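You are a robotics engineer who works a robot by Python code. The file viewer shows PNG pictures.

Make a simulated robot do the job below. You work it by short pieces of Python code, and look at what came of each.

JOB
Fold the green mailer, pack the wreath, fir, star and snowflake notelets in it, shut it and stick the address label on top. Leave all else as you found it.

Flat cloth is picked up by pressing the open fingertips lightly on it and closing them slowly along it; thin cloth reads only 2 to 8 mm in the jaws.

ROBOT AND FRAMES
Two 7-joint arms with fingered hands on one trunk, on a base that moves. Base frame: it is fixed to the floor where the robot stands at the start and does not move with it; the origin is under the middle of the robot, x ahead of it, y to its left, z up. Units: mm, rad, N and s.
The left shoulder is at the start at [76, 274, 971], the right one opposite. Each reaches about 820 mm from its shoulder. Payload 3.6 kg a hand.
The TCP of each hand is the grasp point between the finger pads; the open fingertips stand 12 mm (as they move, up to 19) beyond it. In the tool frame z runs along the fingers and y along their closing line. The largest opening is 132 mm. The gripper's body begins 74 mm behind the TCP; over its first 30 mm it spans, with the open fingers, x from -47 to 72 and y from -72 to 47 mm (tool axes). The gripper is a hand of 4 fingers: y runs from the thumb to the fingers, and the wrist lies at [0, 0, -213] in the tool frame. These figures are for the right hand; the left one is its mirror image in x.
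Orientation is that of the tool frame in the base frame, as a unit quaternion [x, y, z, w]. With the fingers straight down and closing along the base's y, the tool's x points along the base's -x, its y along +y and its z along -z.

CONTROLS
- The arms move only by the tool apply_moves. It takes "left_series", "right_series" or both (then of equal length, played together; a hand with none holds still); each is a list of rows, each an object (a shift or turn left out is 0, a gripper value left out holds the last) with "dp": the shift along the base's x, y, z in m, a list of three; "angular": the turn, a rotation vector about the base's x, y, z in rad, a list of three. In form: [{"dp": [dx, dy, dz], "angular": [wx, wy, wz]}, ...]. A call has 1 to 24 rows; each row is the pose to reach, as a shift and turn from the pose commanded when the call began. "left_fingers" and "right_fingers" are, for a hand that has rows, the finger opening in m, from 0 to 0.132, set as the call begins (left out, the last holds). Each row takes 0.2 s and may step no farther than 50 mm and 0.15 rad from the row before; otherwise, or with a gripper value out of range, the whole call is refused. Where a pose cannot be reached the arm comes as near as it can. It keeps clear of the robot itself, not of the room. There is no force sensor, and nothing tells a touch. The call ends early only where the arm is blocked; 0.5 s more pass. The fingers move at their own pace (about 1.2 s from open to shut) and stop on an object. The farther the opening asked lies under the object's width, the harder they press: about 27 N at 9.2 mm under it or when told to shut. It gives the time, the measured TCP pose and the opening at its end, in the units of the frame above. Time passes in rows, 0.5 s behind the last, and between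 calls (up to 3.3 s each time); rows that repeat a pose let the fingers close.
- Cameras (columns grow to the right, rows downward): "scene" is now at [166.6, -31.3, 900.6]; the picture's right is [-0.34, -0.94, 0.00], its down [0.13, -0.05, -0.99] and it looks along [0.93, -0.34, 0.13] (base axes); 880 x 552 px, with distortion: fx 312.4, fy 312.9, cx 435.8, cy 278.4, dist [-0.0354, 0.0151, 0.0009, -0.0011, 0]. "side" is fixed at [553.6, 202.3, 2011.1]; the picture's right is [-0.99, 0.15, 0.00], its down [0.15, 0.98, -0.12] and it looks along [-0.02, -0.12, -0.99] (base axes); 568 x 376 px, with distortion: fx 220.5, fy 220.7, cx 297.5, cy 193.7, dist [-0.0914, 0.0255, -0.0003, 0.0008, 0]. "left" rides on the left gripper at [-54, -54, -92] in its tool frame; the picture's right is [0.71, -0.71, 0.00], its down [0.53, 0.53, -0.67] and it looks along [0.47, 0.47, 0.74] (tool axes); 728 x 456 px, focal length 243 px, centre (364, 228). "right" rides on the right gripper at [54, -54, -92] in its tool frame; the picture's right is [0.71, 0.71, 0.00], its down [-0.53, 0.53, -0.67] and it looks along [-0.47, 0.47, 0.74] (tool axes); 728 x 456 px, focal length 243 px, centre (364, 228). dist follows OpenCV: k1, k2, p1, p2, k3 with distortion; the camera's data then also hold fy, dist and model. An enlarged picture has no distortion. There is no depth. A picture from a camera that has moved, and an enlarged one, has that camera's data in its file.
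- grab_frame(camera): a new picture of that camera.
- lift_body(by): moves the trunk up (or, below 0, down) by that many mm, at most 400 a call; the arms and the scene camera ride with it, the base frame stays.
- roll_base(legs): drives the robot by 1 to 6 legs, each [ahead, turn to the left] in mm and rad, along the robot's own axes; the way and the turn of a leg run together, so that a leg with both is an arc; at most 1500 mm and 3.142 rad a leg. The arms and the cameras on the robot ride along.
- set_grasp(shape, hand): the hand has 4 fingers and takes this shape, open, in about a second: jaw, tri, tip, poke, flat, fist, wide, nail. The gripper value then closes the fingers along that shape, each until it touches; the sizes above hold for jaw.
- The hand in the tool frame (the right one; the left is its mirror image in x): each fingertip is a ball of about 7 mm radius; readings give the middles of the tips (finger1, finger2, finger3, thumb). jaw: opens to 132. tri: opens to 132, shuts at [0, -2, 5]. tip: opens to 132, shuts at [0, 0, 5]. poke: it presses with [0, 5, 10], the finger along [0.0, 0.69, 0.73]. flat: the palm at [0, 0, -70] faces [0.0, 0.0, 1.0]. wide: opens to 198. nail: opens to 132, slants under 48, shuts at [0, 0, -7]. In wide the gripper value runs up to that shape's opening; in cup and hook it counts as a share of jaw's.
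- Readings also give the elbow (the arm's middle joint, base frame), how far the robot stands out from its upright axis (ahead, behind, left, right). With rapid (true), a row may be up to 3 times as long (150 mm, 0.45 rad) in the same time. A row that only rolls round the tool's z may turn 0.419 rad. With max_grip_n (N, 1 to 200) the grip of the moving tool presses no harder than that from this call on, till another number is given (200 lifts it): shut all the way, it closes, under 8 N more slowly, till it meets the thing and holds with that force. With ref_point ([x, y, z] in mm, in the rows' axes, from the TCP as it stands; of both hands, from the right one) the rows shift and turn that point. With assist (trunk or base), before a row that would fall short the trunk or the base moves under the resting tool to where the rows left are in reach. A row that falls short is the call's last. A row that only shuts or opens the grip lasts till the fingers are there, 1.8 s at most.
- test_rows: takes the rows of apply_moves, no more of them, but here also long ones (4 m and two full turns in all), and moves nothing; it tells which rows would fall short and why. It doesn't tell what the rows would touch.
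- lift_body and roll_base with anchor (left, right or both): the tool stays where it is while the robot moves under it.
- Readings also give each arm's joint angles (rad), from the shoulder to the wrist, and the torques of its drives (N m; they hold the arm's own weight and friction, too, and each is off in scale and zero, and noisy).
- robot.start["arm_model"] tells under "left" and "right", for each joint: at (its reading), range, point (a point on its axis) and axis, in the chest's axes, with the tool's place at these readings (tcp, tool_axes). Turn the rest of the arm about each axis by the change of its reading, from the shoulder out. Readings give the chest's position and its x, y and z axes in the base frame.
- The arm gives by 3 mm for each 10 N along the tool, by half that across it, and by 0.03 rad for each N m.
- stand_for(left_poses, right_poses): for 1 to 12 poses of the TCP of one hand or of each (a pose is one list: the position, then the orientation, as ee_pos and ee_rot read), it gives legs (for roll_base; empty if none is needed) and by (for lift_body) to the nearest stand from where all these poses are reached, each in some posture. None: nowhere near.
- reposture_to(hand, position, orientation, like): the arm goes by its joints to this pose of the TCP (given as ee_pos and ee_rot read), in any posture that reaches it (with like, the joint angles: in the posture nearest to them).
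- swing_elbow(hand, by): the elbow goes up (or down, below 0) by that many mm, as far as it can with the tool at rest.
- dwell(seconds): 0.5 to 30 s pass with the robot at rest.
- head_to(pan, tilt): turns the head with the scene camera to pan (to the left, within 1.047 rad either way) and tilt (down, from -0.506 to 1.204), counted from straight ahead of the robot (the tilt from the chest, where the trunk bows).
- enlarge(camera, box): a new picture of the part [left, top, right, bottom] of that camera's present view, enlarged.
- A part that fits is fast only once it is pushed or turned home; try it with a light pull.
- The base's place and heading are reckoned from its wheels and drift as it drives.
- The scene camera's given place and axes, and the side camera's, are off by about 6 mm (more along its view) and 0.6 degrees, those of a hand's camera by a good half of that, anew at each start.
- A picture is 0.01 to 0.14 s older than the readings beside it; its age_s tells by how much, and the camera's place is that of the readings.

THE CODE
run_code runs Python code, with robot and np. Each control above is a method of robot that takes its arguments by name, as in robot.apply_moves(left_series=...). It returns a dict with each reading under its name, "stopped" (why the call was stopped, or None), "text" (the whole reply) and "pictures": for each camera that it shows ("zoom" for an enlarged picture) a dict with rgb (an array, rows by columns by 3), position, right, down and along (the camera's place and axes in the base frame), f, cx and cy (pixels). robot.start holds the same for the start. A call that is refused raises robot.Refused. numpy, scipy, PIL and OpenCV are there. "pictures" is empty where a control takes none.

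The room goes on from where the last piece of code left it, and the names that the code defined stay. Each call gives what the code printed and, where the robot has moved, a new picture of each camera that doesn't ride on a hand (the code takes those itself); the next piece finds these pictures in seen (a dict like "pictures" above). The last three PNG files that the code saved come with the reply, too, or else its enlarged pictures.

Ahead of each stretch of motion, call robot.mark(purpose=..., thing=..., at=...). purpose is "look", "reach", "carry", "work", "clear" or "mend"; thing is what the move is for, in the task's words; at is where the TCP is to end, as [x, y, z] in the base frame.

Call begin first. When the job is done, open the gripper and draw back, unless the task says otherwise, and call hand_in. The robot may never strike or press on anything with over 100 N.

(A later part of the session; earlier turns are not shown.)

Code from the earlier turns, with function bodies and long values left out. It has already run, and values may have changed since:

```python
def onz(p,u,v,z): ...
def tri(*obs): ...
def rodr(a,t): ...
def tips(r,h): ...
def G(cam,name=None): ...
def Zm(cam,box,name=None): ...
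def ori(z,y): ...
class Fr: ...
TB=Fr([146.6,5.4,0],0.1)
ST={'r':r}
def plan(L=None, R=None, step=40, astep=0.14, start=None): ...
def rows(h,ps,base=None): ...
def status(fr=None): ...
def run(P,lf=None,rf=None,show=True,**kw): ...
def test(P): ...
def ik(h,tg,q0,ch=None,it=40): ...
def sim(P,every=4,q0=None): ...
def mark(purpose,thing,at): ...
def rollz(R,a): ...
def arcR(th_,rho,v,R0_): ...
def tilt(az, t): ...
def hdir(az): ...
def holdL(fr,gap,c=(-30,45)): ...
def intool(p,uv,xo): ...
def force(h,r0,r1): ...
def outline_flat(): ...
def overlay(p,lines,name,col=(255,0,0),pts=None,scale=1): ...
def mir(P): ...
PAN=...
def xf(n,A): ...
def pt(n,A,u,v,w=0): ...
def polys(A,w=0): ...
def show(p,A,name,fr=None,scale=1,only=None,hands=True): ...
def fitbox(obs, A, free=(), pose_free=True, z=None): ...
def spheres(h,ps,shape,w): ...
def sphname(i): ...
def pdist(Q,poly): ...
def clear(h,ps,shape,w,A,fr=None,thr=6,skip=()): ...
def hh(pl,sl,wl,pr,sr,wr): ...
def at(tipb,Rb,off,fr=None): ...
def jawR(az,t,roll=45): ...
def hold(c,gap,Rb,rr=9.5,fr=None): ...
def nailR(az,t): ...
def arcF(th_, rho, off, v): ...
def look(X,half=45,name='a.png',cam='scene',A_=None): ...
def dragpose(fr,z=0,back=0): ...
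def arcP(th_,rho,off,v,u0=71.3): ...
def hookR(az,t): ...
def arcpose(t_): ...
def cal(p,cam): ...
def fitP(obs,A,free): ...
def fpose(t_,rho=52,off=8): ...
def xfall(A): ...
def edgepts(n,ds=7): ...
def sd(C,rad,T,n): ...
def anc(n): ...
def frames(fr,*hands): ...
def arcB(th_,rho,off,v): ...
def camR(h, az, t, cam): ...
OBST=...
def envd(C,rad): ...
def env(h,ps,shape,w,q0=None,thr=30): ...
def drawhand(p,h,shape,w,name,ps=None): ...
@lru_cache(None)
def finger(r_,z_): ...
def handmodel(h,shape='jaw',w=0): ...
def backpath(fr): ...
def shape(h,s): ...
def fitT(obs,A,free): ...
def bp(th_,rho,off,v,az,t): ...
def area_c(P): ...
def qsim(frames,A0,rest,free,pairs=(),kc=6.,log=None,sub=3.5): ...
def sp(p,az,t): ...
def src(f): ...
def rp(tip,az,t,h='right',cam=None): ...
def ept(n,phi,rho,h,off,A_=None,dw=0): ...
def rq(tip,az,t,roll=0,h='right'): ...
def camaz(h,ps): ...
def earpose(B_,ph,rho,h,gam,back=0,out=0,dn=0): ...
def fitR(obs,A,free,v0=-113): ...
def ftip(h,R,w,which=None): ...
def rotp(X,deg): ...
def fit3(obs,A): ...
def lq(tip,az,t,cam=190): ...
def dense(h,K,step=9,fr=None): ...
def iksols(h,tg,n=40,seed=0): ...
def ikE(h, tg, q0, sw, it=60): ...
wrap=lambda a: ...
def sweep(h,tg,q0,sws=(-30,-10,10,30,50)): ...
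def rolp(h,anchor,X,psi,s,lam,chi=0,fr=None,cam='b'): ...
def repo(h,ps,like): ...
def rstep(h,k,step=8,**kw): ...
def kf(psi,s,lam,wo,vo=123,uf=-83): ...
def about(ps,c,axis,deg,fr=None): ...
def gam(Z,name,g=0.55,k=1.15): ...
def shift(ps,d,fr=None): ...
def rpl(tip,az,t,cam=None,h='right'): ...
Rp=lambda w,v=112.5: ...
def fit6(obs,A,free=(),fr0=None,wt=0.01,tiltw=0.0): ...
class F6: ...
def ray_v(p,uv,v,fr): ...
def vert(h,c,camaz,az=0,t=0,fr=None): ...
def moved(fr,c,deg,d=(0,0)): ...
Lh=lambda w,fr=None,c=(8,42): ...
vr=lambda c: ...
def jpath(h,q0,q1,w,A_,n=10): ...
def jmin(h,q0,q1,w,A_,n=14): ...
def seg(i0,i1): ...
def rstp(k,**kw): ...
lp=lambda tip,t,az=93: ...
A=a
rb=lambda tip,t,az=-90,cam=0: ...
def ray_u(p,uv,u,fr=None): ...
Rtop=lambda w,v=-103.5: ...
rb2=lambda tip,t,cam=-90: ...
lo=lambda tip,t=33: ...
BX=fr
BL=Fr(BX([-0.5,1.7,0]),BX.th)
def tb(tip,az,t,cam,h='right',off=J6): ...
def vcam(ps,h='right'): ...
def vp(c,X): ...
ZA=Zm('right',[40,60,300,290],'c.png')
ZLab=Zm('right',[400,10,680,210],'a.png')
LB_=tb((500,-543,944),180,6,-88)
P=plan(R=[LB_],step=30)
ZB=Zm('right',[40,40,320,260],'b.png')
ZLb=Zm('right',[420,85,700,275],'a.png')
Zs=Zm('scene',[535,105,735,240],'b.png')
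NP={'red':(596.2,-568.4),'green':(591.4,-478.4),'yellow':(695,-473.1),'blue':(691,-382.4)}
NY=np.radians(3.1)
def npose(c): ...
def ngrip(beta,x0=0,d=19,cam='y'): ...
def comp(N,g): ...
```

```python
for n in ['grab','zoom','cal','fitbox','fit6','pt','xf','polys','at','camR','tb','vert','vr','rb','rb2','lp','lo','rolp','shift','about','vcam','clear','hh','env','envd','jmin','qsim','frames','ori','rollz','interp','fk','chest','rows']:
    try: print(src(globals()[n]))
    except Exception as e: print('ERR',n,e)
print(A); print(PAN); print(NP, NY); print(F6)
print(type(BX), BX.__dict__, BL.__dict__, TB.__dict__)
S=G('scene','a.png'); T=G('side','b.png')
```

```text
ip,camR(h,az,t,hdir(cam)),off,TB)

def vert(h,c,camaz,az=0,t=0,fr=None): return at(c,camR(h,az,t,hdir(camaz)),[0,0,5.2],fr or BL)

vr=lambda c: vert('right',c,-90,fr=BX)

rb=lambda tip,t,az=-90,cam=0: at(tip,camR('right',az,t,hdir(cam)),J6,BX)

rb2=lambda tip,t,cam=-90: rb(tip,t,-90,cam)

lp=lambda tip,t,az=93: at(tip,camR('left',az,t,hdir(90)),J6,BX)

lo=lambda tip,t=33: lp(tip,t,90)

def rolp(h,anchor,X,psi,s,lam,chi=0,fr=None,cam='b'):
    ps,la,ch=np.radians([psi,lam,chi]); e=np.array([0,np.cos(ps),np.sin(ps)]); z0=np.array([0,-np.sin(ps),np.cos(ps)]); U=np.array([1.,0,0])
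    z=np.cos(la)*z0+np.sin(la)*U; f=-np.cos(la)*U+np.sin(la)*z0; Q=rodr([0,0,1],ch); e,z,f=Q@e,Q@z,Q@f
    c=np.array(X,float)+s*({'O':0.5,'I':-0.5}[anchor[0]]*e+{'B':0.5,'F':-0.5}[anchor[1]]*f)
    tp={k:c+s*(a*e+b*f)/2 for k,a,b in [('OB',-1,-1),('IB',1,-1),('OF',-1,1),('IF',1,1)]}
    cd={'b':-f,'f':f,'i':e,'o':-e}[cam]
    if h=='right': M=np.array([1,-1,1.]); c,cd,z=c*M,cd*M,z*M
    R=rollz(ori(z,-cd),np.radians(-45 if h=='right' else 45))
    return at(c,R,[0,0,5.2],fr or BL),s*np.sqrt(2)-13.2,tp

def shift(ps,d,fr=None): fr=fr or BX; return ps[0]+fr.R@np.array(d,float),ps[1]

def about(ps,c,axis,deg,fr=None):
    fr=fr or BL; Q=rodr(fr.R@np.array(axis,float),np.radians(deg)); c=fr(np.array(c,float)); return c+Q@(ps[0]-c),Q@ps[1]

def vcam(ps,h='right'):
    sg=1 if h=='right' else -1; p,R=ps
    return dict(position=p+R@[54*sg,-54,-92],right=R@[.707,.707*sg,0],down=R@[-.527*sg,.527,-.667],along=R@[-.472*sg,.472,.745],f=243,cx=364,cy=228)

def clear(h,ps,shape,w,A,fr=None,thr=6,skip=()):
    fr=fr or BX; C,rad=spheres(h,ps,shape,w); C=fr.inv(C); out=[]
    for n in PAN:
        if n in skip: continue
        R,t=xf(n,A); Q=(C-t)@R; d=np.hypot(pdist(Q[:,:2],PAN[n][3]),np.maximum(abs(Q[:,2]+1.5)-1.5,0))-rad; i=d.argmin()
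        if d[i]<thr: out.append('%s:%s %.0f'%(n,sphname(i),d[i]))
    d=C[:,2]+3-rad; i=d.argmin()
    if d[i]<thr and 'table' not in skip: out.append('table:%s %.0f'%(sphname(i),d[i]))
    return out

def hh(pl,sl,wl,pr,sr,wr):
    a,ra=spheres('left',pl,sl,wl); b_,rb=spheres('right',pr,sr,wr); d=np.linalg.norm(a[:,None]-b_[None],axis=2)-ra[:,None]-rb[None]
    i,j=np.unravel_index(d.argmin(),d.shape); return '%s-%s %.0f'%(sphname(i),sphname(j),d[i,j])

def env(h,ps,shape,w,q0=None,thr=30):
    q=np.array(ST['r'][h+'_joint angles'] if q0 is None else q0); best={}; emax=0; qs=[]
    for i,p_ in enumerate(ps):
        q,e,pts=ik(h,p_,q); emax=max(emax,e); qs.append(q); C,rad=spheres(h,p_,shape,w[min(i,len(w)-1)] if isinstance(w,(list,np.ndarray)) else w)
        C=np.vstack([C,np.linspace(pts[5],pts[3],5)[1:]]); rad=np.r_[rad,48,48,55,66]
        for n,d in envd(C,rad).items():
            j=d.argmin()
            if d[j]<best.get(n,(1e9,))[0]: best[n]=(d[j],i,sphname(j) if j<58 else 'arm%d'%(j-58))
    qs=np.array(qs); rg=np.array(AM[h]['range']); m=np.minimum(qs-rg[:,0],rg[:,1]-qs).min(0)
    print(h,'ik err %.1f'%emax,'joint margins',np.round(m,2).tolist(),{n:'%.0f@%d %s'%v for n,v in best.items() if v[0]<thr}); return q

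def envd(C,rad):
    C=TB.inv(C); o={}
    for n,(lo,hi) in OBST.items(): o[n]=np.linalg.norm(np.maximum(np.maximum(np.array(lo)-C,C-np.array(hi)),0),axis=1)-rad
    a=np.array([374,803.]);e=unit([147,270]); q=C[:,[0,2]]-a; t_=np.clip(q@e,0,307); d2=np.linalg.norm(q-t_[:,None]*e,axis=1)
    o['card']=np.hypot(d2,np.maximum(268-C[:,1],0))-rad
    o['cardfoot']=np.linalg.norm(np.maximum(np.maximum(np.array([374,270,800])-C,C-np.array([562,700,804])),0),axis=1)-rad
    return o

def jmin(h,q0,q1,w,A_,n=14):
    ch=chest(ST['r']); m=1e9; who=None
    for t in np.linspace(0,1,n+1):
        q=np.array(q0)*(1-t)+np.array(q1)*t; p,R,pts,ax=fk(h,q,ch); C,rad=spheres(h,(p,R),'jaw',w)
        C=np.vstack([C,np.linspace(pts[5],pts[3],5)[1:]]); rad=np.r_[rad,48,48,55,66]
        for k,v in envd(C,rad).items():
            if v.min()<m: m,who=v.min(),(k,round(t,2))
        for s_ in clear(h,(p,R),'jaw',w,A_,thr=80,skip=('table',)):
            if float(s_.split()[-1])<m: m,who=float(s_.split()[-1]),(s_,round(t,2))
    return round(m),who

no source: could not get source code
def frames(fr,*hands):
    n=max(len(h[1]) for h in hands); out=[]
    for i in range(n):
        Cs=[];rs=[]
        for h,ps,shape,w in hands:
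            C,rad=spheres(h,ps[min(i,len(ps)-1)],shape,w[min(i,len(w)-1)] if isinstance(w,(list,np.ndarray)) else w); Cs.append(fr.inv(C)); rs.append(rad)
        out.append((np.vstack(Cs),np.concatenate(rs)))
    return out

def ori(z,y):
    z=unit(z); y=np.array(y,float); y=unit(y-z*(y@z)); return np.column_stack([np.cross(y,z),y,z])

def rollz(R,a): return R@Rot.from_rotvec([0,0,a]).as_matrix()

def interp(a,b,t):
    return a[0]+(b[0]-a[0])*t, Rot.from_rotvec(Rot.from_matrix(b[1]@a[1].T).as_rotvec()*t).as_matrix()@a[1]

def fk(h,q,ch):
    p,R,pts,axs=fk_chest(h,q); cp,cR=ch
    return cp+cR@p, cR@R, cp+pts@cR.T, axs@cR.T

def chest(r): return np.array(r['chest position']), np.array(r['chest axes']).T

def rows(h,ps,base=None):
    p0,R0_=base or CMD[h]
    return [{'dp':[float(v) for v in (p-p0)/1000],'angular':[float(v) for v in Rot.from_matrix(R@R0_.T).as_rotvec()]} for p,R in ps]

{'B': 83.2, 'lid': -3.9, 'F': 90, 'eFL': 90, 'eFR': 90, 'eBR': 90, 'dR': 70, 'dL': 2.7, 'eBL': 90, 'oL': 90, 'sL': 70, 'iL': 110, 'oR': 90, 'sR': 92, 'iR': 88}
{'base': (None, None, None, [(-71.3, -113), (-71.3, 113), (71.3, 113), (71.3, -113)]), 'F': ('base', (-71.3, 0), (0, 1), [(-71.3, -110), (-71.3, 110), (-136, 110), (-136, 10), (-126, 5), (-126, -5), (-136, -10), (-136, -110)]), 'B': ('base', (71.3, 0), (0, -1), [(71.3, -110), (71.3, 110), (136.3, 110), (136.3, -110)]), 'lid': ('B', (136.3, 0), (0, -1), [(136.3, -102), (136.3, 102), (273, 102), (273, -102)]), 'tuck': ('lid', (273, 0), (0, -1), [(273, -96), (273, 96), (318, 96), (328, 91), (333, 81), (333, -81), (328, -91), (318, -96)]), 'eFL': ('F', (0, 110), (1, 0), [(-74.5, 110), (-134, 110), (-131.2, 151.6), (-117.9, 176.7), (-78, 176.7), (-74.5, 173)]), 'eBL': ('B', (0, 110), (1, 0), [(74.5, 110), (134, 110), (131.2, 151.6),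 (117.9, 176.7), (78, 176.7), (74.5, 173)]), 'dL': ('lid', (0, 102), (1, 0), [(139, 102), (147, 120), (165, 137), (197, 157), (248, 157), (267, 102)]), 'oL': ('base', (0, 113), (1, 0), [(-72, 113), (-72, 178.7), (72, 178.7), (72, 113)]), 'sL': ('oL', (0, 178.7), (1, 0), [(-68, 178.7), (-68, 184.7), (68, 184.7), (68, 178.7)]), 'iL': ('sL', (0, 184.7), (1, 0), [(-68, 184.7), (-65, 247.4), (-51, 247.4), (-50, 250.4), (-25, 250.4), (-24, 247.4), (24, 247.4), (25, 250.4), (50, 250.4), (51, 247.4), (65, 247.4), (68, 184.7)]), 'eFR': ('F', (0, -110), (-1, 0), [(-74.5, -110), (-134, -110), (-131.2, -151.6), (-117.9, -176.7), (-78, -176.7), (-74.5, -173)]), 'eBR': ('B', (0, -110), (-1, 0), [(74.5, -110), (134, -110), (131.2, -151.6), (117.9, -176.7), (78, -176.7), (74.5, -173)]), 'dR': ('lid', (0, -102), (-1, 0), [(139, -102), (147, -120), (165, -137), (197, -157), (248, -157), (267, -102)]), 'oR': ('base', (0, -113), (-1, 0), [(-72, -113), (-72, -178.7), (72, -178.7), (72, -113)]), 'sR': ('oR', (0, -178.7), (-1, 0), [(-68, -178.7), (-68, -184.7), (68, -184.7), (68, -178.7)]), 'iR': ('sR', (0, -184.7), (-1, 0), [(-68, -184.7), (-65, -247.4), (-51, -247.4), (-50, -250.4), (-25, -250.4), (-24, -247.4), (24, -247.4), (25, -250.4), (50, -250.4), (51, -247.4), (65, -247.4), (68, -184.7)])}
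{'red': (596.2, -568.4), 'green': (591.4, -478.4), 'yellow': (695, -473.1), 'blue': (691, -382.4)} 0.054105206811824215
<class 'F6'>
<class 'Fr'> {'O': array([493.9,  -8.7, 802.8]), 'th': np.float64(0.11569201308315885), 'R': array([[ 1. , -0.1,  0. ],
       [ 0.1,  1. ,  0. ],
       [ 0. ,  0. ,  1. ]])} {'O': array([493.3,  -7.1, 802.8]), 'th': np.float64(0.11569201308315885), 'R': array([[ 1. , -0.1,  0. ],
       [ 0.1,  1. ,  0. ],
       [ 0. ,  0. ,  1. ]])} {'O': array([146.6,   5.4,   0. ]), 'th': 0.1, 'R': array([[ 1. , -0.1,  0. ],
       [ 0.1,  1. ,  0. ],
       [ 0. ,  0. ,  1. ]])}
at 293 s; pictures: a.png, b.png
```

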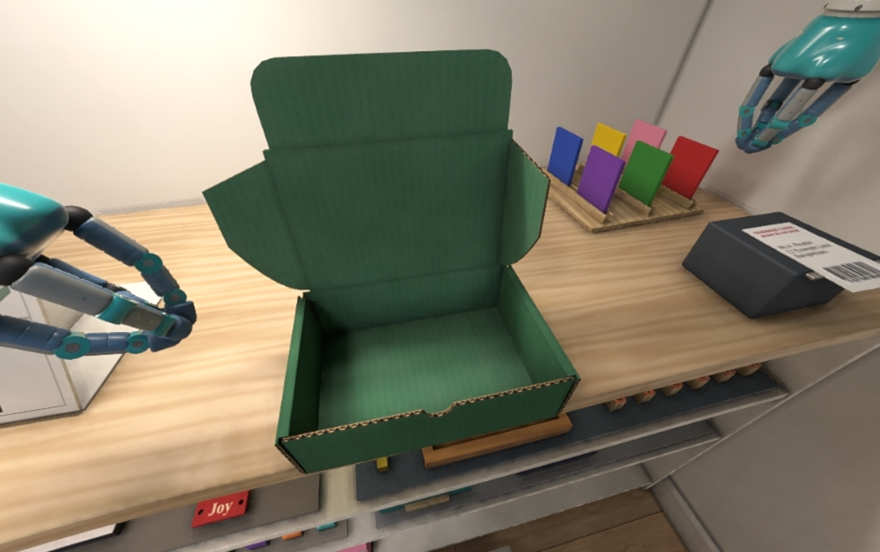

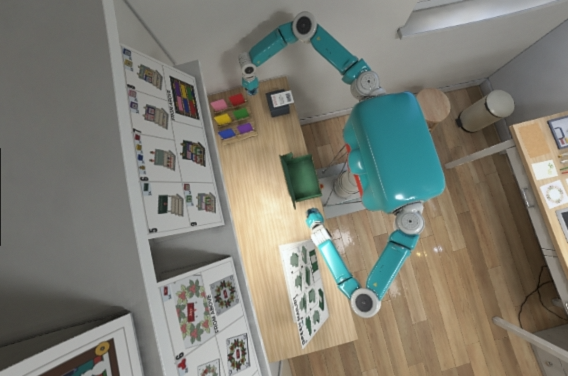

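```python
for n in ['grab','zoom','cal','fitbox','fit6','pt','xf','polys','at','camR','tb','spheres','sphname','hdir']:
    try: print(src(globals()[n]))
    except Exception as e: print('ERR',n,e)
print(OBST); status()
```

```text
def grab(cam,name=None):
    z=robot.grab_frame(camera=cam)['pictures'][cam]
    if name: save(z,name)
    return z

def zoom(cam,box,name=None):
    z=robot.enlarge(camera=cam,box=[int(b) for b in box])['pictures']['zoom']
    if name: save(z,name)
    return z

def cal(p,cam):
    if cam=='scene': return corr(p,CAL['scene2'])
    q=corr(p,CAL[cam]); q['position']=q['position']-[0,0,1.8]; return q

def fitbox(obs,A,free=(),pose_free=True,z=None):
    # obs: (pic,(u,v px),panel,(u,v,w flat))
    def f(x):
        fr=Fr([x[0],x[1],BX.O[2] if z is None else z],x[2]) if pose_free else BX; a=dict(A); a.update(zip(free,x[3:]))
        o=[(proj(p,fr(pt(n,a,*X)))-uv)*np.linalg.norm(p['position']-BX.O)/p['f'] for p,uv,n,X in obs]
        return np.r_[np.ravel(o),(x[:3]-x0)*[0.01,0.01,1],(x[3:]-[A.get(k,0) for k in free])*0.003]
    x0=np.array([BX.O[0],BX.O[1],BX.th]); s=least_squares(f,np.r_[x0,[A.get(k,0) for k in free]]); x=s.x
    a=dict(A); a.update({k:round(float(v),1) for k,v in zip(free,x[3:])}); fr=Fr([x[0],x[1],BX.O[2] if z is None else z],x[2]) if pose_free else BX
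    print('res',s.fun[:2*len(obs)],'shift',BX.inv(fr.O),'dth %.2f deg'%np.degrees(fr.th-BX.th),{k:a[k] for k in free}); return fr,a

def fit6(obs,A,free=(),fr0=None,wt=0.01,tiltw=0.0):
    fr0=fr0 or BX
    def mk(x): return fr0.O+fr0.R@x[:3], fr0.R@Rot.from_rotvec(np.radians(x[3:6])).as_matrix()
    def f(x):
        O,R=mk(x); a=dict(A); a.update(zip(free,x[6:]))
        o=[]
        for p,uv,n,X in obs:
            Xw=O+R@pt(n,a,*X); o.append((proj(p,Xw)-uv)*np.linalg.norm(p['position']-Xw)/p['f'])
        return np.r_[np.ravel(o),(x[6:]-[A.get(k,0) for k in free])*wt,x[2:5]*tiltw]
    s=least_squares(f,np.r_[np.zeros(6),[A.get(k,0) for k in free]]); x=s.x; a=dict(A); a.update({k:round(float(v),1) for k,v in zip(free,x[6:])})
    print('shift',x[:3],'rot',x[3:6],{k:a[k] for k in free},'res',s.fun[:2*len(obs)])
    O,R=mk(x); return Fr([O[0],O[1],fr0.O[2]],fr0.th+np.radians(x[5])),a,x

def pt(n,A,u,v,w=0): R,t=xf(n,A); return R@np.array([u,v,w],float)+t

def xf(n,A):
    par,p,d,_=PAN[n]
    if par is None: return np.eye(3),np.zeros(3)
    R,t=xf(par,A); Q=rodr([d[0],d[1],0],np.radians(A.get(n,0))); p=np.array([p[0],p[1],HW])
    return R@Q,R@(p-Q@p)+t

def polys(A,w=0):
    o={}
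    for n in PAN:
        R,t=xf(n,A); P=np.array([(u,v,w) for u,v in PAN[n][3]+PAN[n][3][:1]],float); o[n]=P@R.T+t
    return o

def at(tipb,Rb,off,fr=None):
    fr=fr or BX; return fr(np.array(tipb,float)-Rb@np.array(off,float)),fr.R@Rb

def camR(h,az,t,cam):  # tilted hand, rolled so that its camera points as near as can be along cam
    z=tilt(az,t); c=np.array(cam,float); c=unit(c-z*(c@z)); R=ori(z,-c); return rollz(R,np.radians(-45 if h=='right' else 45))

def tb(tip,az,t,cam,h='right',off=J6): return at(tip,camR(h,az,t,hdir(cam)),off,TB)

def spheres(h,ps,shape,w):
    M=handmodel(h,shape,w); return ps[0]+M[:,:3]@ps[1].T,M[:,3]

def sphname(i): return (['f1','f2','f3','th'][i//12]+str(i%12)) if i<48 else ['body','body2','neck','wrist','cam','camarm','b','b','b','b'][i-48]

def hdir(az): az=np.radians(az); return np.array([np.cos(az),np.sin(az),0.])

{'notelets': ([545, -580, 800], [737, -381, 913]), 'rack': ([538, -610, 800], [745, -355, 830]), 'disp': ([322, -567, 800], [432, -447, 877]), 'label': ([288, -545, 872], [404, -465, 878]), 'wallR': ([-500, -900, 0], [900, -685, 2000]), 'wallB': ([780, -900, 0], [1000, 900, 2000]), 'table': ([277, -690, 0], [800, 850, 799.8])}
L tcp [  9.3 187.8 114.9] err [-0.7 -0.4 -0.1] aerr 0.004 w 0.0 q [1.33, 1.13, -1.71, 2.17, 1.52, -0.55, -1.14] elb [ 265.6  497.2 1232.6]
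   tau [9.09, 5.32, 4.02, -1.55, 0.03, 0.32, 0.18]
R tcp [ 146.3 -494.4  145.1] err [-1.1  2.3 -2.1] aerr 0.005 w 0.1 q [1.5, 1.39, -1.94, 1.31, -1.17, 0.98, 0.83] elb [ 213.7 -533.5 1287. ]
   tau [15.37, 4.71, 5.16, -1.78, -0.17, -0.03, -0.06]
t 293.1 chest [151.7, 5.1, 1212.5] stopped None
at 293 s; pictures: none, as the robot has not moved
```

```python
Za=Zm('scene',[180,20,620,500],'a.png'); print(Za['rgb'].shape)
A.update(sL=90,iL=90,sR=90,iR=90,B=85)
Zg=gam(Za,'b.png'); show(Zg,A,'c.png',hands=False)
src_=src(handmodel); print(src_)
print(handmodel('right','jaw',40)[:12]); print(handmodel('right','jaw',110)[:12]); print(handmodel('right','jaw',40)[48:])
```

```text
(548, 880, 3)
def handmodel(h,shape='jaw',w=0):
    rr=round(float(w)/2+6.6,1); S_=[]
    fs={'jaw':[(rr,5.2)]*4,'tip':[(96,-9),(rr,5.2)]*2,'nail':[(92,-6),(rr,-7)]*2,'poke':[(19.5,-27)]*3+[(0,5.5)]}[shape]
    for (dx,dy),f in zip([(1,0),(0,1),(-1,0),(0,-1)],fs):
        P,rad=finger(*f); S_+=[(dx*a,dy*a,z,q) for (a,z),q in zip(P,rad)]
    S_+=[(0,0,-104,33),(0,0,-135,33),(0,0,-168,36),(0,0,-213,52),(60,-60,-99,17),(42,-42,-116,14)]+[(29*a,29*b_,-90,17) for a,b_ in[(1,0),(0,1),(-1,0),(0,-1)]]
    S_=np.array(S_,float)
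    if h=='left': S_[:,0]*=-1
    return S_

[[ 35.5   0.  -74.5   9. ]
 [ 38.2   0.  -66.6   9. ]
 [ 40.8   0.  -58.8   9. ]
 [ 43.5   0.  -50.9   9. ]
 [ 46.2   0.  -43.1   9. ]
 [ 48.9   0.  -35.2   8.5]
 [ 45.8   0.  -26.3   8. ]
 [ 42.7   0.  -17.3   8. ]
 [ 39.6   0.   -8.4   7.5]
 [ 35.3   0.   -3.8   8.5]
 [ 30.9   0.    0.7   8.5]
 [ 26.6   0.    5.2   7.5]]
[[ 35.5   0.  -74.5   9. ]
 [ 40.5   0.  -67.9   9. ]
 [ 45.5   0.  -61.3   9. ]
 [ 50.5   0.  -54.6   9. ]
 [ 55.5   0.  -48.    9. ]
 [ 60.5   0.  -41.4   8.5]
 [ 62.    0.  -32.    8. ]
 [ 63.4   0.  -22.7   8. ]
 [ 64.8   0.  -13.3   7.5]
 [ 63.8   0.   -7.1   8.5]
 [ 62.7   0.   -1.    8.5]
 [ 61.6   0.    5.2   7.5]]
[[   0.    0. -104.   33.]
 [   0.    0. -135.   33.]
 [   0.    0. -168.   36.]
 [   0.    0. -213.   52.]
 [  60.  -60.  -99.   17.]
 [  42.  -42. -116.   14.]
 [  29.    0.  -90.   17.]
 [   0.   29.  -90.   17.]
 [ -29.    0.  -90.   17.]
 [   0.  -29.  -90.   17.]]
at 293 s; pictures: a.png, b.png, c.png
```

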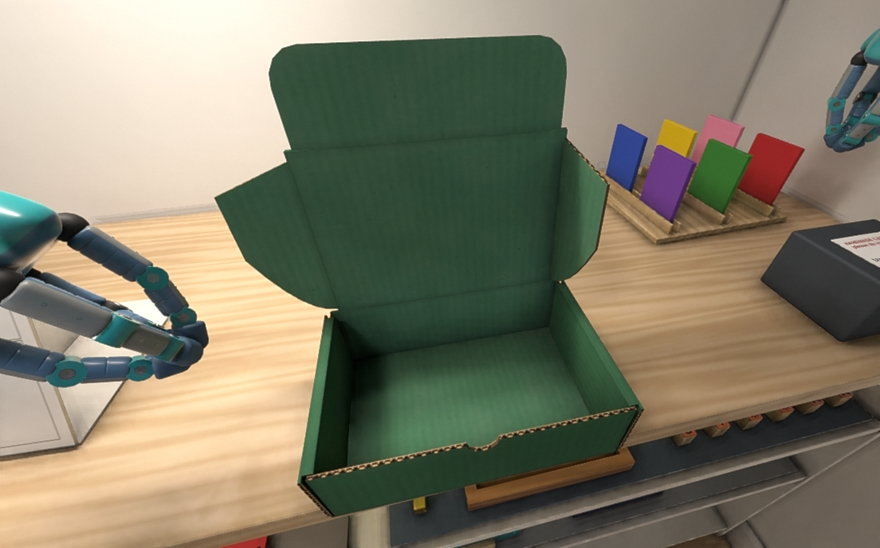

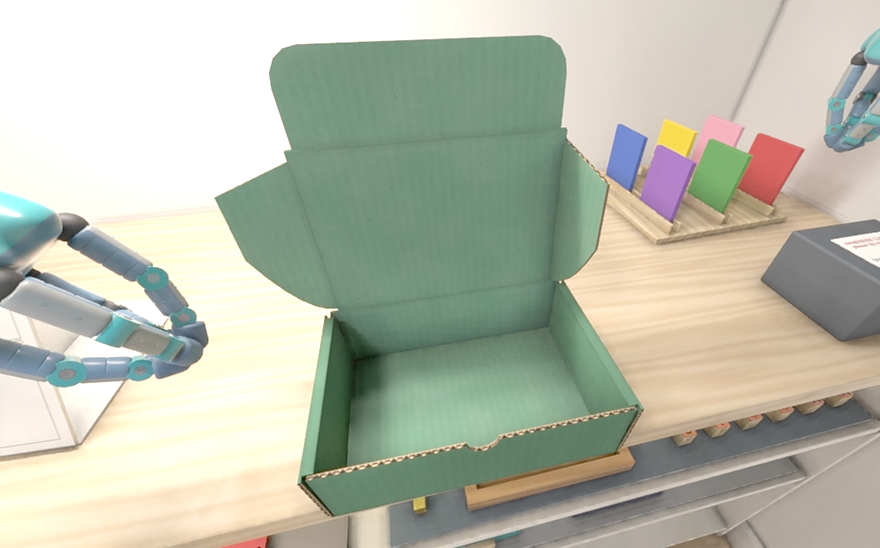

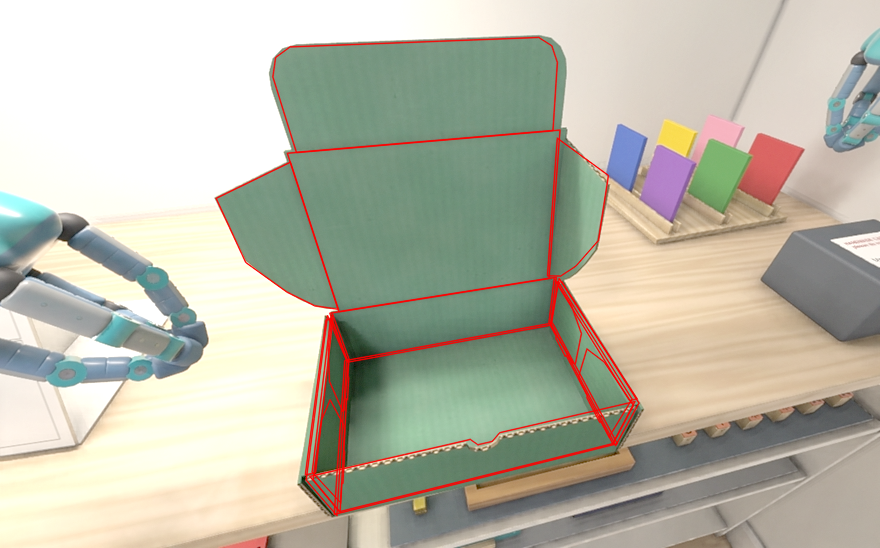

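```python
NL=104.
def nplace(u0,vf,w0,th,yaw=0):
    R=rodr([0,0,1],np.radians(yaw))@rodr([1,0,0],np.radians(th))
    c=np.array([u0,vf-52,w0]); edge=c+rodr([0,0,1],np.radians(yaw))@[0,52,0]
    return BL(edge-R@[0,-3.8,-NL]),BL.R@R
for cam in ['y','-x']:
  for beta in [0,15,28]:
    for th in [55,60,65,70]:
        g=ngrip(beta,0,19,cam); ps=comp(nplace(5,84,1,th),g)
        q,e,pts=ik('right',ps,[1.5,1.39,-1.94,1.9,-1.17,0.98,-2.0 if cam=='y' else 2.0],it=150)
        print(cam,beta,th,'e %.1f'%e,np.round(q,2).tolist(),'elb',TB.inv(pts[3]),clear('right',ps,'jaw',17,A,thr=10),clear('right',ps,'jaw',110,A,thr=10))
```

```text
y 0 55 e 0.0 [1.12, 0.83, -1.74, 1.89, -1.09, 0.14, -1.83] elb [ 295.4 -445.  1139. ] ['dR:neck -3'] ['base:f311 10', 'dR:neck -3']
y 0 60 e 0.0 [0.93, 0.85, -1.56, 1.84, -0.91, 0.24, -2.13] elb [ 265.6 -461.9 1098.7] ['dR:neck -2'] ['base:f211 2', 'dR:neck -2', 'table:f211 5']
y 0 65 e 0.0 [0.78, 0.84, -1.43, 1.77, -0.75, 0.34, -2.38] elb [ 240.4 -468.2 1067.8] ['eFR:b 9', 'eBR:body 7', 'dR:body2 7', 'oR:body -1', 'sR:body -5', 'iR:body -5'] ['base:f211 -7', 'eFR:b 9', 'eBR:body 7', 'dR:body2 7', 'oR:body -1', 'sR:body -5', 'iR:body -5', 'table:f211 -4']
y 0 70 e 0.1 [0.67, 0.81, -1.33, 1.7, -0.62, 0.44, -2.59] elb [ 219.5 -467.7 1042.9] ['eFR:body -3', 'eBR:body -9', 'oR:body -16', 'sR:body -20', 'iR:body -21'] ['base:f28 -7', 'eFR:body -3', 'eBR:body -9', 'oR:body -16', 'sR:body -20', 'iR:body -21', 'table:f211 -12']
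y 15 55 e 0.0 [1.43, 0.68, -2.22, 2.04, -0.82, -0.55, -1.91] elb [ 337.5 -385.6 1197.7] [] ['base:f311 3', 'table:f311 6']
y 15 60 e 0.1 [1.33, 0.72, -2.18, 1.99, -1.04, -0.54, -1.76] elb [ 326.6 -404.2 1174.4] [] ['base:f311 -4', 'table:f311 -1']
y 15 65 e 0.1 [0.97, 0.85, -1.79, 1.94, -1.23, -0.26, -1.83] elb [ 267.6 -462.3 1103.1] ['eFR:body 3', 'eBR:b 10', 'oR:body 0', 'sR:body -4', 'iR:body -4'] ['base:f39 -8', 'eFR:body 3', 'eBR:b 10', 'oR:body 0', 'sR:body -4', 'iR:body -4', 'table:f311 -8']
y 15 70 e 0.0 [0.49, 0.82, -1.23, 1.86, -1.08, 0.13, -2.25] elb [ 174.  -480.1 1016.5] ['base:f35 8', 'F:body2 10', 'eFR:body -12', 'eBR:b 2', 'oR:body2 -16', 'sR:body -17', 'iR:body -18'] ['base:f29 -8', 'F:body2 10', 'eFR:body -12', 'eBR:b 2', 'oR:body2 -16', 'sR:body -17', 'iR:body -18', 'table:f311 -16']
y 28 55 e 0.0 [1.36, 0.62, -2.22, 2.12, -0.61, -0.9, -2.14] elb [ 337.4 -374.2 1170.8] ['F:b 2'] ['base:f311 -2', 'F:b 2', 'table:f311 1']
y 28 60 e 0.0 [1.2, 0.71, -2.11, 2.08, -0.77, -0.8, -2.14] elb [ 314.  -410.8 1136.7] ['F:b -5'] ['base:f310 -8', 'F:b -5', 'table:f311 -6']
y 28 65 e 0.0 [1.1, 0.74, -2.05, 2.02, -0.95, -0.75, -2.03] elb [ 296.3 -428.1 1114.2] ['F:b -5', 'eFR:body2 -0', 'oR:body2 -3', 'sR:body2 -6', 'iR:body2 -4'] ['base:f38 -7', 'F:b -5', 'eFR:body2 -0', 'oR:body2 -3', 'sR:body2 -6', 'iR:body2 -4', 'table:f311 -12']
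y 28 70 e 0.0 [0.87, 0.81, -1.83, 1.95, -1.15, -0.59, -1.98] elb [ 252.3 -458.3 1072.5] ['base:f35 5', 'F:body2 -18', 'eFR:body2 -18', 'oR:body2 -21', 'sR:body2 -23', 'iR:body2 -21', 'table:f35 8'] ['base:f35 -8', 'F:body2 -18', 'eFR:body2 -18', 'oR:body2 -21', 'sR:body2 -23', 'iR:body2 -21', 'table:f311 -19']
-x 0 55 e 0.0 [1.17, 0.82, -1.81, 1.89, -0.78, 0.1, 2.61] elb [ 302.8 -438.8 1150.2] ['dR:neck -3'] ['base:th11 10', 'dR:neck -3']
-x 0 60 e 0.0 [1.0, 0.85, -1.65, 1.84, -0.64, 0.19, 2.35] elb [ 276.8 -456.8 1113. ] ['dR:neck -2'] ['base:f311 2', 'dR:neck -2', 'table:f311 5']
-x 0 65 e 0.0 [0.86, 0.84, -1.54, 1.77, -0.49, 0.29, 2.12] elb [ 254.4 -464.8 1083.8] ['F:cam 6', 'eFR:b 9', 'eBR:body 7', 'dR:body2 7', 'oR:body -1', 'sR:body -5', 'iR:body -5'] ['base:f311 -7', 'F:cam 6', 'eFR:b 9', 'eBR:body 7', 'dR:body2 7', 'oR:body -1', 'sR:body -5', 'iR:body -5', 'table:f311 -4']
-x 0 70 e 0.0 [0.76, 0.82, -1.46, 1.7, -0.37, 0.39, 1.93] elb [ 236.6 -466.1 1060.5] ['F:cam -7', 'eFR:body -3', 'eBR:body -9', 'oR:body -16', 'sR:body -20', 'iR:body -21'] ['base:f38 -7', 'F:cam -7', 'eFR:body -3', 'eBR:body -9', 'oR:body -16', 'sR:body -20', 'iR:body -21', 'table:f311 -12']
-x 15 55 e 0.0 [1.42, 0.69, -2.2, 2.04, -0.81, -0.54, 2.79] elb [ 336.4 -388.2 1195.9] [] ['base:th11 3', 'table:th11 6']
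-x 15 60 e 0.0 [1.09, 0.84, -1.88, 2.0, -0.82, -0.31, 2.56] elb [ 288.7 -449.5 1128.8] [] ['base:th11 -4', 'table:th11 -1']
-x 15 65 e 0.0 [0.76, 0.87, -1.54, 1.94, -0.72, -0.09, 2.25] elb [ 230.7 -477.9 1067.7] ['F:camarm 9', 'eFR:body 3', 'eBR:b 10', 'oR:body 0', 'sR:body -4', 'iR:body -4'] ['base:th9 -8', 'F:camarm 9', 'eFR:body 3', 'eBR:b 10', 'oR:body 0', 'sR:body -4', 'iR:body -4', 'table:th11 -8']
-x 15 70 e 0.0 [0.56, 0.84, -1.32, 1.86, -0.55, 0.08, 1.97] elb [ 189.  -481.2 1029.1] ['base:th5 8', 'F:camarm -1', 'eFR:body -12', 'eBR:b 2', 'oR:body2 -16', 'sR:body -17', 'iR:body -18'] ['base:f39 -8', 'F:camarm -1', 'eFR:body -12', 'eBR:b 2', 'oR:body2 -16', 'sR:body -17', 'iR:body -18', 'table:th11 -16']
-x 28 55 e 0.2 [1.23, 0.7, -2.07, 2.13, -0.57, -0.81, 2.39] elb [ 318.6 -406.5 1145.1] ['F:b 2'] ['base:th11 -2', 'F:b 2', 'table:th11 1']
-x 28 60 e 0.1 [1.12, 0.75, -2.02, 2.08, -0.74, -0.74, 2.48] elb [ 300.6 -426.6 1122.6] ['F:b -5'] ['base:th10 -8', 'F:b -5', 'table:th11 -6']
-x 28 65 e 0.0 [0.88, 0.82, -1.79, 2.02, -0.89, -0.57, 2.45] elb [ 254.9 -459.9 1078.2] ['F:b -5', 'eFR:body2 -0', 'oR:body2 -3', 'sR:body2 -6', 'iR:body2 -4'] ['base:th8 -7', 'F:b -5', 'eFR:body2 -0', 'oR:body2 -3', 'sR:body2 -6', 'iR:body2 -4', 'table:th11 -12']
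-x 28 70 e 0.0 [0.46, 0.81, -1.33, 1.95, -0.88, -0.23, 2.2] elb [ 165.3 -479.4 1010.1] ['base:th5 5', 'F:body2 -18', 'eFR:body2 -18', 'oR:body2 -21', 'sR:body2 -23', 'iR:body2 -21', 'table:th5 8'] ['base:th5 -8', 'F:body2 -18', 'eFR:body2 -18', 'oR:body2 -21', 'sR:body2 -23', 'iR:body2 -21', 'table:th11 -19']
at 293 s; pictures: none, as the robot has not moved
```

```python
NG={'red':(17,-2),'green':(12,-1),'yellow':(28,-4),'blue':(22,-3)}
def ntb(X,Y,Z,th,yaw=3.1):   # notelet frame from the top-edge middle in TB
    return TB([X,Y,Z]),TB.R@rodr([0,0,1],np.radians(yaw))@rodr([1,0,0],np.radians(th))
def nbx(u,v,w,th,yaw=0): return BL([u,v,w]),BL.R@rodr([0,0,1],np.radians(yaw))@rodr([1,0,0],np.radians(th))
def npts():
    return np.array([(x,y,z) for x in np.linspace(-37,37,5) for y in(-3.8,3.8) for z in np.linspace(-NL,0,6)])
def nclear(N,c,gone=(),thr=25):
    P=N[0]+npts()@N[1].T; out=[]
    ALL=dict(NP,purple=(586,-388),pink=(699,-563))
    for k,(X,Y) in ALL.items():
        if k==c or k in gone: continue
        Q=(TB.inv(P)-[X,Y,860])@rodr([0,0,1],NY); d=np.linalg.norm(np.maximum(abs(Q)-[37,3.8,52],0),axis=1).min()
        if d<thr: out.append('%s %.0f'%(k,d))
    for k,d in envd(P,0).items():
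        if k not in('notelets','table') and d.min()<thr: out.append('%s %.0f'%(k,d.min()))
    C=BX.inv(P)
    for n in ['F','B','lid','dR','oR','sR','iR','iL','tuck']:
        R,t=xf(n,A); Q=(C-t)@R; d=np.hypot(pdist(Q[:,:2],PAN[n][3]),np.maximum(abs(Q[:,2]+1.5)-1.5,0)).min()
        if d<thr*0.6: out.append('%s %.0f'%(n,d))
    return out
def carry(c,k,cam='y',u0=10,vf=82,th=57):
    g=ngrip(NG[c][0],NG[c][1],19,cam); X,Y=NP[c]; w0=1+7.6*k
    Ns=[ntb(X,Y,911.5+32,0)]
    if c=='red': Ns+=[ntb(X-45,Y+2,1000,4),ntb(X-125,Y+60,1030,20),ntb(385,-330,1020,42,2)]
    if c=='green': Ns+=[ntb(X-45,Y-2,975,0),ntb(X-115,Y+10,1005,10),ntb(385,-320,1010,40,2)]
    if c=='yellow': Ns+=[ntb(X-70,Y-4,965,0),ntb(X-200,Y-5,1000,8),ntb(385,-320,1010,40,2)]
    if c=='blue': Ns+=[ntb(X-20,Y+40,965,4),ntb(X-150,Y+55,1000,20),ntb(385,-310,1010,42,2)]
    Np=nplace(u0,vf,w0,th)
    Ns+=[nbx(-22,-190,190,th),nbx(-20,-70,170,th),shift(Np,[-12,-8,52]),shift(Np,[0,0,12])]
    return g,Ns,Np
for cam in ['y','-x']:
  gone=[]
  for k,c in enumerate(['red','green','yellow','blue']):
    g,Ns,Np=carry(c,k,cam); N0=npose(c)
    PN=plan(R=Ns+[Np],step=20,astep=0.1,start={'right':N0})['right']; ps=[comp(N,g) for N in PN]
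    q,e,_=ik('right',comp(N0,g),[1.5,1.39,-1.94,1.31,-1.17,0.98,-2.3 if cam=='y' else 2.3],it=200)
    print(cam,c,'pick e %.1f'%e,np.round(q,2).tolist())
    env('right',ps,'jaw',17,q0=q,thr=35)
    if cam=='y' or 1:
        for i,(N,p_) in enumerate(zip(PN,ps)):
            a=[s for s in nclear(N,c,gone) if not(i<3 and 'rack' in s)]; b=clear('right',p_,'jaw',17,A,thr=12)
            if a or b: print('   ',i,TB.inv(N[0]),a,b)
    gone.append(c)
```

```text
y red pick e 0.0 [1.26, 1.08, -1.78, 0.73, -0.96, 0.86, -2.67]
right ik err 0.0 joint margins [1.51, 0.78, 0.74, 0.08, 1.85, 1.08, 0.18] {'notelets': '-8@0 th9', 'table': '32@43 f39'}
    25 [ 344.8 -268.2 1001.9] ['dR 13'] []
    26 [ 334.7 -252.8  997.3] ['dR 11'] []
y green pick e 0.0 [1.39, 1.06, -1.89, 1.01, -1.12, 0.86, -2.31]
right ik err 0.0 joint margins [1.37, 0.86, 0.61, 0.14, 1.64, 1.1, 0.29] {'notelets': '-8@0 f310'}
    21 [ 344.8 -264.9  998.5] ['dR 10'] []
    22 [ 334.7 -251.1  995.7] ['dR 11'] []
y yellow pick e 0.0 [1.27, 0.78, -1.7, 0.47, -1.01, 0.74, -2.61]
right ik err 6.2 joint margins [1.36, 0.76, 0.55, 0.0, 1.48, 1.26, 0.0] {'notelets': '-8@0 f39', 'wallR': '29@28 arm3'}
    3 [ 660.  -475.1  954.2] ['rack 20'] []
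    26 [ 344.8 -264.9  998.5] ['dR 10'] []
    27 [ 334.7 -251.1  995.7] ['dR 11'] []
    43 [353.7 -50.  878.8] [] ['F:f30 12']
y blue pick e 0.0 [1.37, 0.72, -1.81, 0.64, -1.14, 0.79, -2.28]
right ik err 0.1 joint margins [1.37, 0.8, 0.68, 0.02, 1.64, 1.19, 0.22] {'notelets': '-8@0 f39', 'wallR': '32@24 arm3'}
    3 [ 677.7 -355.7  957.8] ['rack 24'] []
    22 [ 348.8 -266.4  999.7] ['dR 12'] []
    23 [ 336.7 -251.9  996.2] ['dR 9'] []
-x red pick e 0.0 [1.26, 1.08, -1.79, 0.73, -0.95, 0.86, 2.04]
right ik err 0.0 joint margins [1.49, 0.79, 0.73, 0.08, 1.85, 1.08, 0.62] {'notelets': '-8@0 f19', 'table': '32@43 th9'}
    25 [ 344.8 -268.2 1001.9] ['dR 13'] []
    26 [ 334.7 -252.8  997.3] ['dR 11'] []
-x green pick e 0.0 [1.4, 1.06, -1.9, 1.01, -1.11, 0.86, 2.4]
right ik err 0.0 joint margins [1.36, 0.86, 0.6, 0.14, 1.65, 1.11, 0.45] {'notelets': '-8@0 f110'}
    21 [ 344.8 -264.9  998.5] ['dR 10'] []
    22 [ 334.7 -251.1  995.7] ['dR 11'] []
-x yellow pick e 0.0 [1.27, 0.78, -1.71, 0.47, -1.0, 0.74, 2.1]
right ik err 0.2 joint margins [1.15, 0.76, 0.53, 0.0, 1.49, 1.11, 0.26] {'notelets': '-8@0 f19', 'wallR': '29@28 arm3'}
    3 [ 660.  -475.1  954.2] ['rack 20'] []
    26 [ 344.8 -264.9  998.5] ['dR 10'] []
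    27 [ 334.7 -251.1  995.7] ['dR 11'] []
    43 [353.7 -50.  878.8] [] ['F:th0 12']
-x blue pick e 0.0 [1.38, 0.72, -1.82, 0.64, -1.13, 0.79, 2.44]
right ik err 0.1 joint margins [1.36, 0.8, 0.66, 0.02, 1.65, 1.19, 0.12] {'notelets': '-8@0 th9', 'wallR': '32@24 arm3'}
    3 [ 677.7 -355.7  957.8] ['rack 24'] []
    22 [ 348.8 -266.4  999.7] ['dR 12'] []
    23 [ 336.7 -251.9  996.2] ['dR 9'] []
at 293 s; pictures: none, as the robot has not moved
```

```python
def carry(c,k,cam='y',u0=10,vf=82,th=57):
    g=ngrip(NG[c][0],NG[c][1],19,cam); X,Y=NP[c]; w0=1+7.6*k
    Ns=[ntb(X,Y,911.5+32,0)]
    if c=='red': Ns+=[ntb(X-50,Y,990,4),ntb(X-125,Y+50,1000,28),ntb(380,-370,965,58,0)]
    if c=='green': Ns+=[ntb(X-50,Y-2,965,0),ntb(X-115,Y+5,985,25),ntb(380,-365,960,56,0)]
    if c=='yellow': Ns+=[ntb(X-70,Y-4,960,0),ntb(X-215,Y-5,980,20),ntb(380,-365,960,56,-5)]
    if c=='blue': Ns+=[ntb(X-15,Y+45,955,4),ntb(X-170,Y+55,975,25),ntb(385,-325,955,58,-3)]
    Np=nplace(u0,vf,w0,th); yw=-max(0,NG[c][0]-12)*0.7
    Ns+=[nbx(-20,-225,130,72,yw),nbx(-20,-75,122,72,yw),shift(nplace(u0,vf,w0,62,yw/2),[-10,-8,38]),shift(Np,[0,0,10])]
    return g,Ns,Np
SH=TB([37,-274,1235])
for cam in ['y','-x']:
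  gone=[]
  for k,c in enumerate(['red','green','yellow','blue']):
    g,Ns,Np=carry(c,k,cam); N0=npose(c)
    PN=plan(R=Ns+[Np],step=20,astep=0.1,start={'right':N0})['right']; ps=[comp(N,g) for N in PN]
    q,e,_=ik('right',comp(N0,g),[1.5,1.39,-1.94,1.31,-1.17,0.98,-2.3 if cam=='y' else 2.3],it=200)
    print(cam,c,'min wrist dist',min(np.linalg.norm(p+R@[0,0,-213]-SH) for p,R in ps).round())
    env('right',ps,'jaw',17,q0=q,thr=35)
    for i,(N,p_) in enumerate(zip(PN,ps)):
            a=[s for s in nclear(N,c,gone) if not(i<5 and 'rack' in s)]; b=clear('right',p_,'jaw',17,A,thr=12)
            if a or b: print('   ',i,TB.inv(N[0]),a,b)
    gone.append(c)
```

```text
y red min wrist dist 331.0
right ik err 0.0 joint margins [1.19, 0.86, 0.74, 0.29, 1.85, 1.05, 0.0] {'notelets': '-8@0 th9', 'wallR': '22@10 wrist', 'table': '32@40 f39'}
    8 [ 501.2 -538.4  996. ] ['green 24'] []
y green min wrist dist 351.0
right ik err 0.2 joint margins [1.4, 0.91, 0.61, 0.37, 1.63, 1.08, 0.03] {'notelets': '-8@0 f310', 'wallR': '30@21 arm3'}
    8 [ 489.4 -474.8  981. ] ['disp 19'] []
    9 [ 476.4 -473.4  985. ] ['disp 18'] []
y yellow min wrist dist 298.0
right ik err 0.2 joint margins [0.83, 0.79, 0.63, 0.16, 1.61, 1.26, 0.0] {'notelets': '-8@0 f39', 'wallR': '23@22 arm3'}
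    13 [ 480.  -478.1  980. ] ['disp 10'] []
    14 [ 467.5 -464.   977.5] ['disp 22'] []
    28 [ 326.9 -253.6  931.8] ['dR 11'] []
    29 [ 326.6 -234.8  930.8] ['dR 13'] []
    30 [ 326.3 -216.1  929.8] ['dR 14'] []
    42 [353.7 -50.  878.8] [] ['F:f30 12']
y blue min wrist dist 314.0
right ik err 0.1 joint margins [0.99, 0.93, 0.7, 0.22, 1.66, 1.19, 0.0] {'notelets': '-8@0 f39', 'wallR': '26@21 arm3'}
-x red min wrist dist 331.0
right ik err 0.2 joint margins [1.53, 0.86, 0.73, 0.29, 1.85, 1.05, 0.83] {'notelets': '-8@0 f19', 'wallR': '22@10 wrist', 'table': '32@40 th9'}
    8 [ 501.2 -538.4  996. ] ['green 24'] []
-x green min wrist dist 351.0
right ik err 0.2 joint margins [1.41, 0.91, 0.59, 0.37, 1.63, 1.09, 0.43] {'notelets': '-8@0 f110'}
    8 [ 489.4 -474.8  981. ] ['disp 19'] []
    9 [ 476.4 -473.4  985. ] ['disp 18'] []
-x yellow min wrist dist 298.0
right ik err 0.1 joint margins [1.26, 0.79, 0.61, 0.16, 0.03, 1.26, 0.45] {'notelets': '-8@0 f19', 'wallR': '25@25 arm3'}
    13 [ 480.  -478.1  980. ] ['disp 10'] []
    14 [ 467.5 -464.   977.5] ['disp 22'] []
    28 [ 326.9 -253.6  931.8] ['dR 11'] []
    29 [ 326.6 -234.8  930.8] ['dR 13'] []
    30 [ 326.3 -216.1  929.8] ['dR 14'] []
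    42 [353.7 -50.  878.8] [] ['F:th0 12']
-x blue min wrist dist 314.0
right ik err 0.1 joint margins [1.17, 0.93, 0.68, 0.23, 1.67, 1.19, 0.19] {'notelets': '-8@0 th9', 'wallR': '26@22 arm3'}
at 293 s; pictures: none, as the robot has not moved
```

```python
c='red'; g=ngrip(*NG[c],19,'-x'); pk=comp(npose(c),g); pre=(pk[0]+[0,0,44],pk[1])
P=plan(R=[pre],step=30,astep=0.145); print(len(P['right']))
env('right',P['right'],'jaw',46,thr=35); sim(P)
mark('reach','wreath notelet',pk[0])
r=run(P,rf=46)
H=G('right','a.png')
def nbox(N):
    c_=[(-37,0),(37,0),(37,-NL),(-37,-NL),(-37,0)]
    return [N[0]+np.array([(x,y,z) for x,z in c_])@N[1].T for y in(-3.8,3.8)]
overlay(H,nbox(npose('red'))+nbox(npose('green')),'b.png',pts=tips(ST['r'],'right'),scale=2)
```

```text
11
right ik err 0.2 joint margins [1.48, 1.2, 0.58, 0.78, 1.73, 1.03, 0.95] {'notelets': '10@10 f111'}
r 0 tcp [ 507.9 -545.3  949.2] e 0.0 [1.49, 1.36, -1.94, 1.26, -1.13, 0.98, 0.93] elb [ 220.2 -532.7 1281.8] wr [ 482.7 -548.2 1160.6]
r 4 tcp [ 541.8 -554.6  946.1] e 0.0 [1.45, 1.28, -1.94, 1.08, -0.99, 0.93, 1.35] elb [ 239.3 -520.9 1268.5] wr [ 502.1 -564.4 1155.1]
r 8 tcp [ 575.7 -563.9  943. ] e 0.0 [1.43, 1.19, -1.97, 0.91, -0.89, 0.89, 1.81] elb [ 259.3 -505.4 1254.7] wr [ 520.4 -571.6 1148.5]
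r 10 tcp [ 592.7 -568.6  941.5] e 0.0 [1.42, 1.14, -1.99, 0.82, -0.84, 0.87, 2.05] elb [ 270.6 -495.  1246.5] wr [ 530.6 -571.9 1145.1]
L tcp [  9.4 187.8 114.9] err [-0.6 -0.5 -0.1] aerr 0.004 w 0.0 q [1.33, 1.13, -1.71, 2.17, 1.52, -0.55, -1.14] elb [ 265.6  497.2 1232.6]
   tau [9.04, 5.65, 3.99, -1.5, 0.02, 0.37, 0.17]
R tcp [ 240.4 -522.8  138.4] err [ 0.1  0.9 -0.3] aerr 0.005 w 45.5 q [1.41, 1.15, -1.95, 0.83, -0.88, 0.87, 2.06] elb [ 265.8 -496.2 1247.2]
   tau [17.35, 6.1, 3.8, -2.23, 0.0, -0.13, -0.18]
t 295.7 chest [151.7, 5.2, 1212.5] stopped None
at 296 s; pictures: scene, side, a.png, b.png
```

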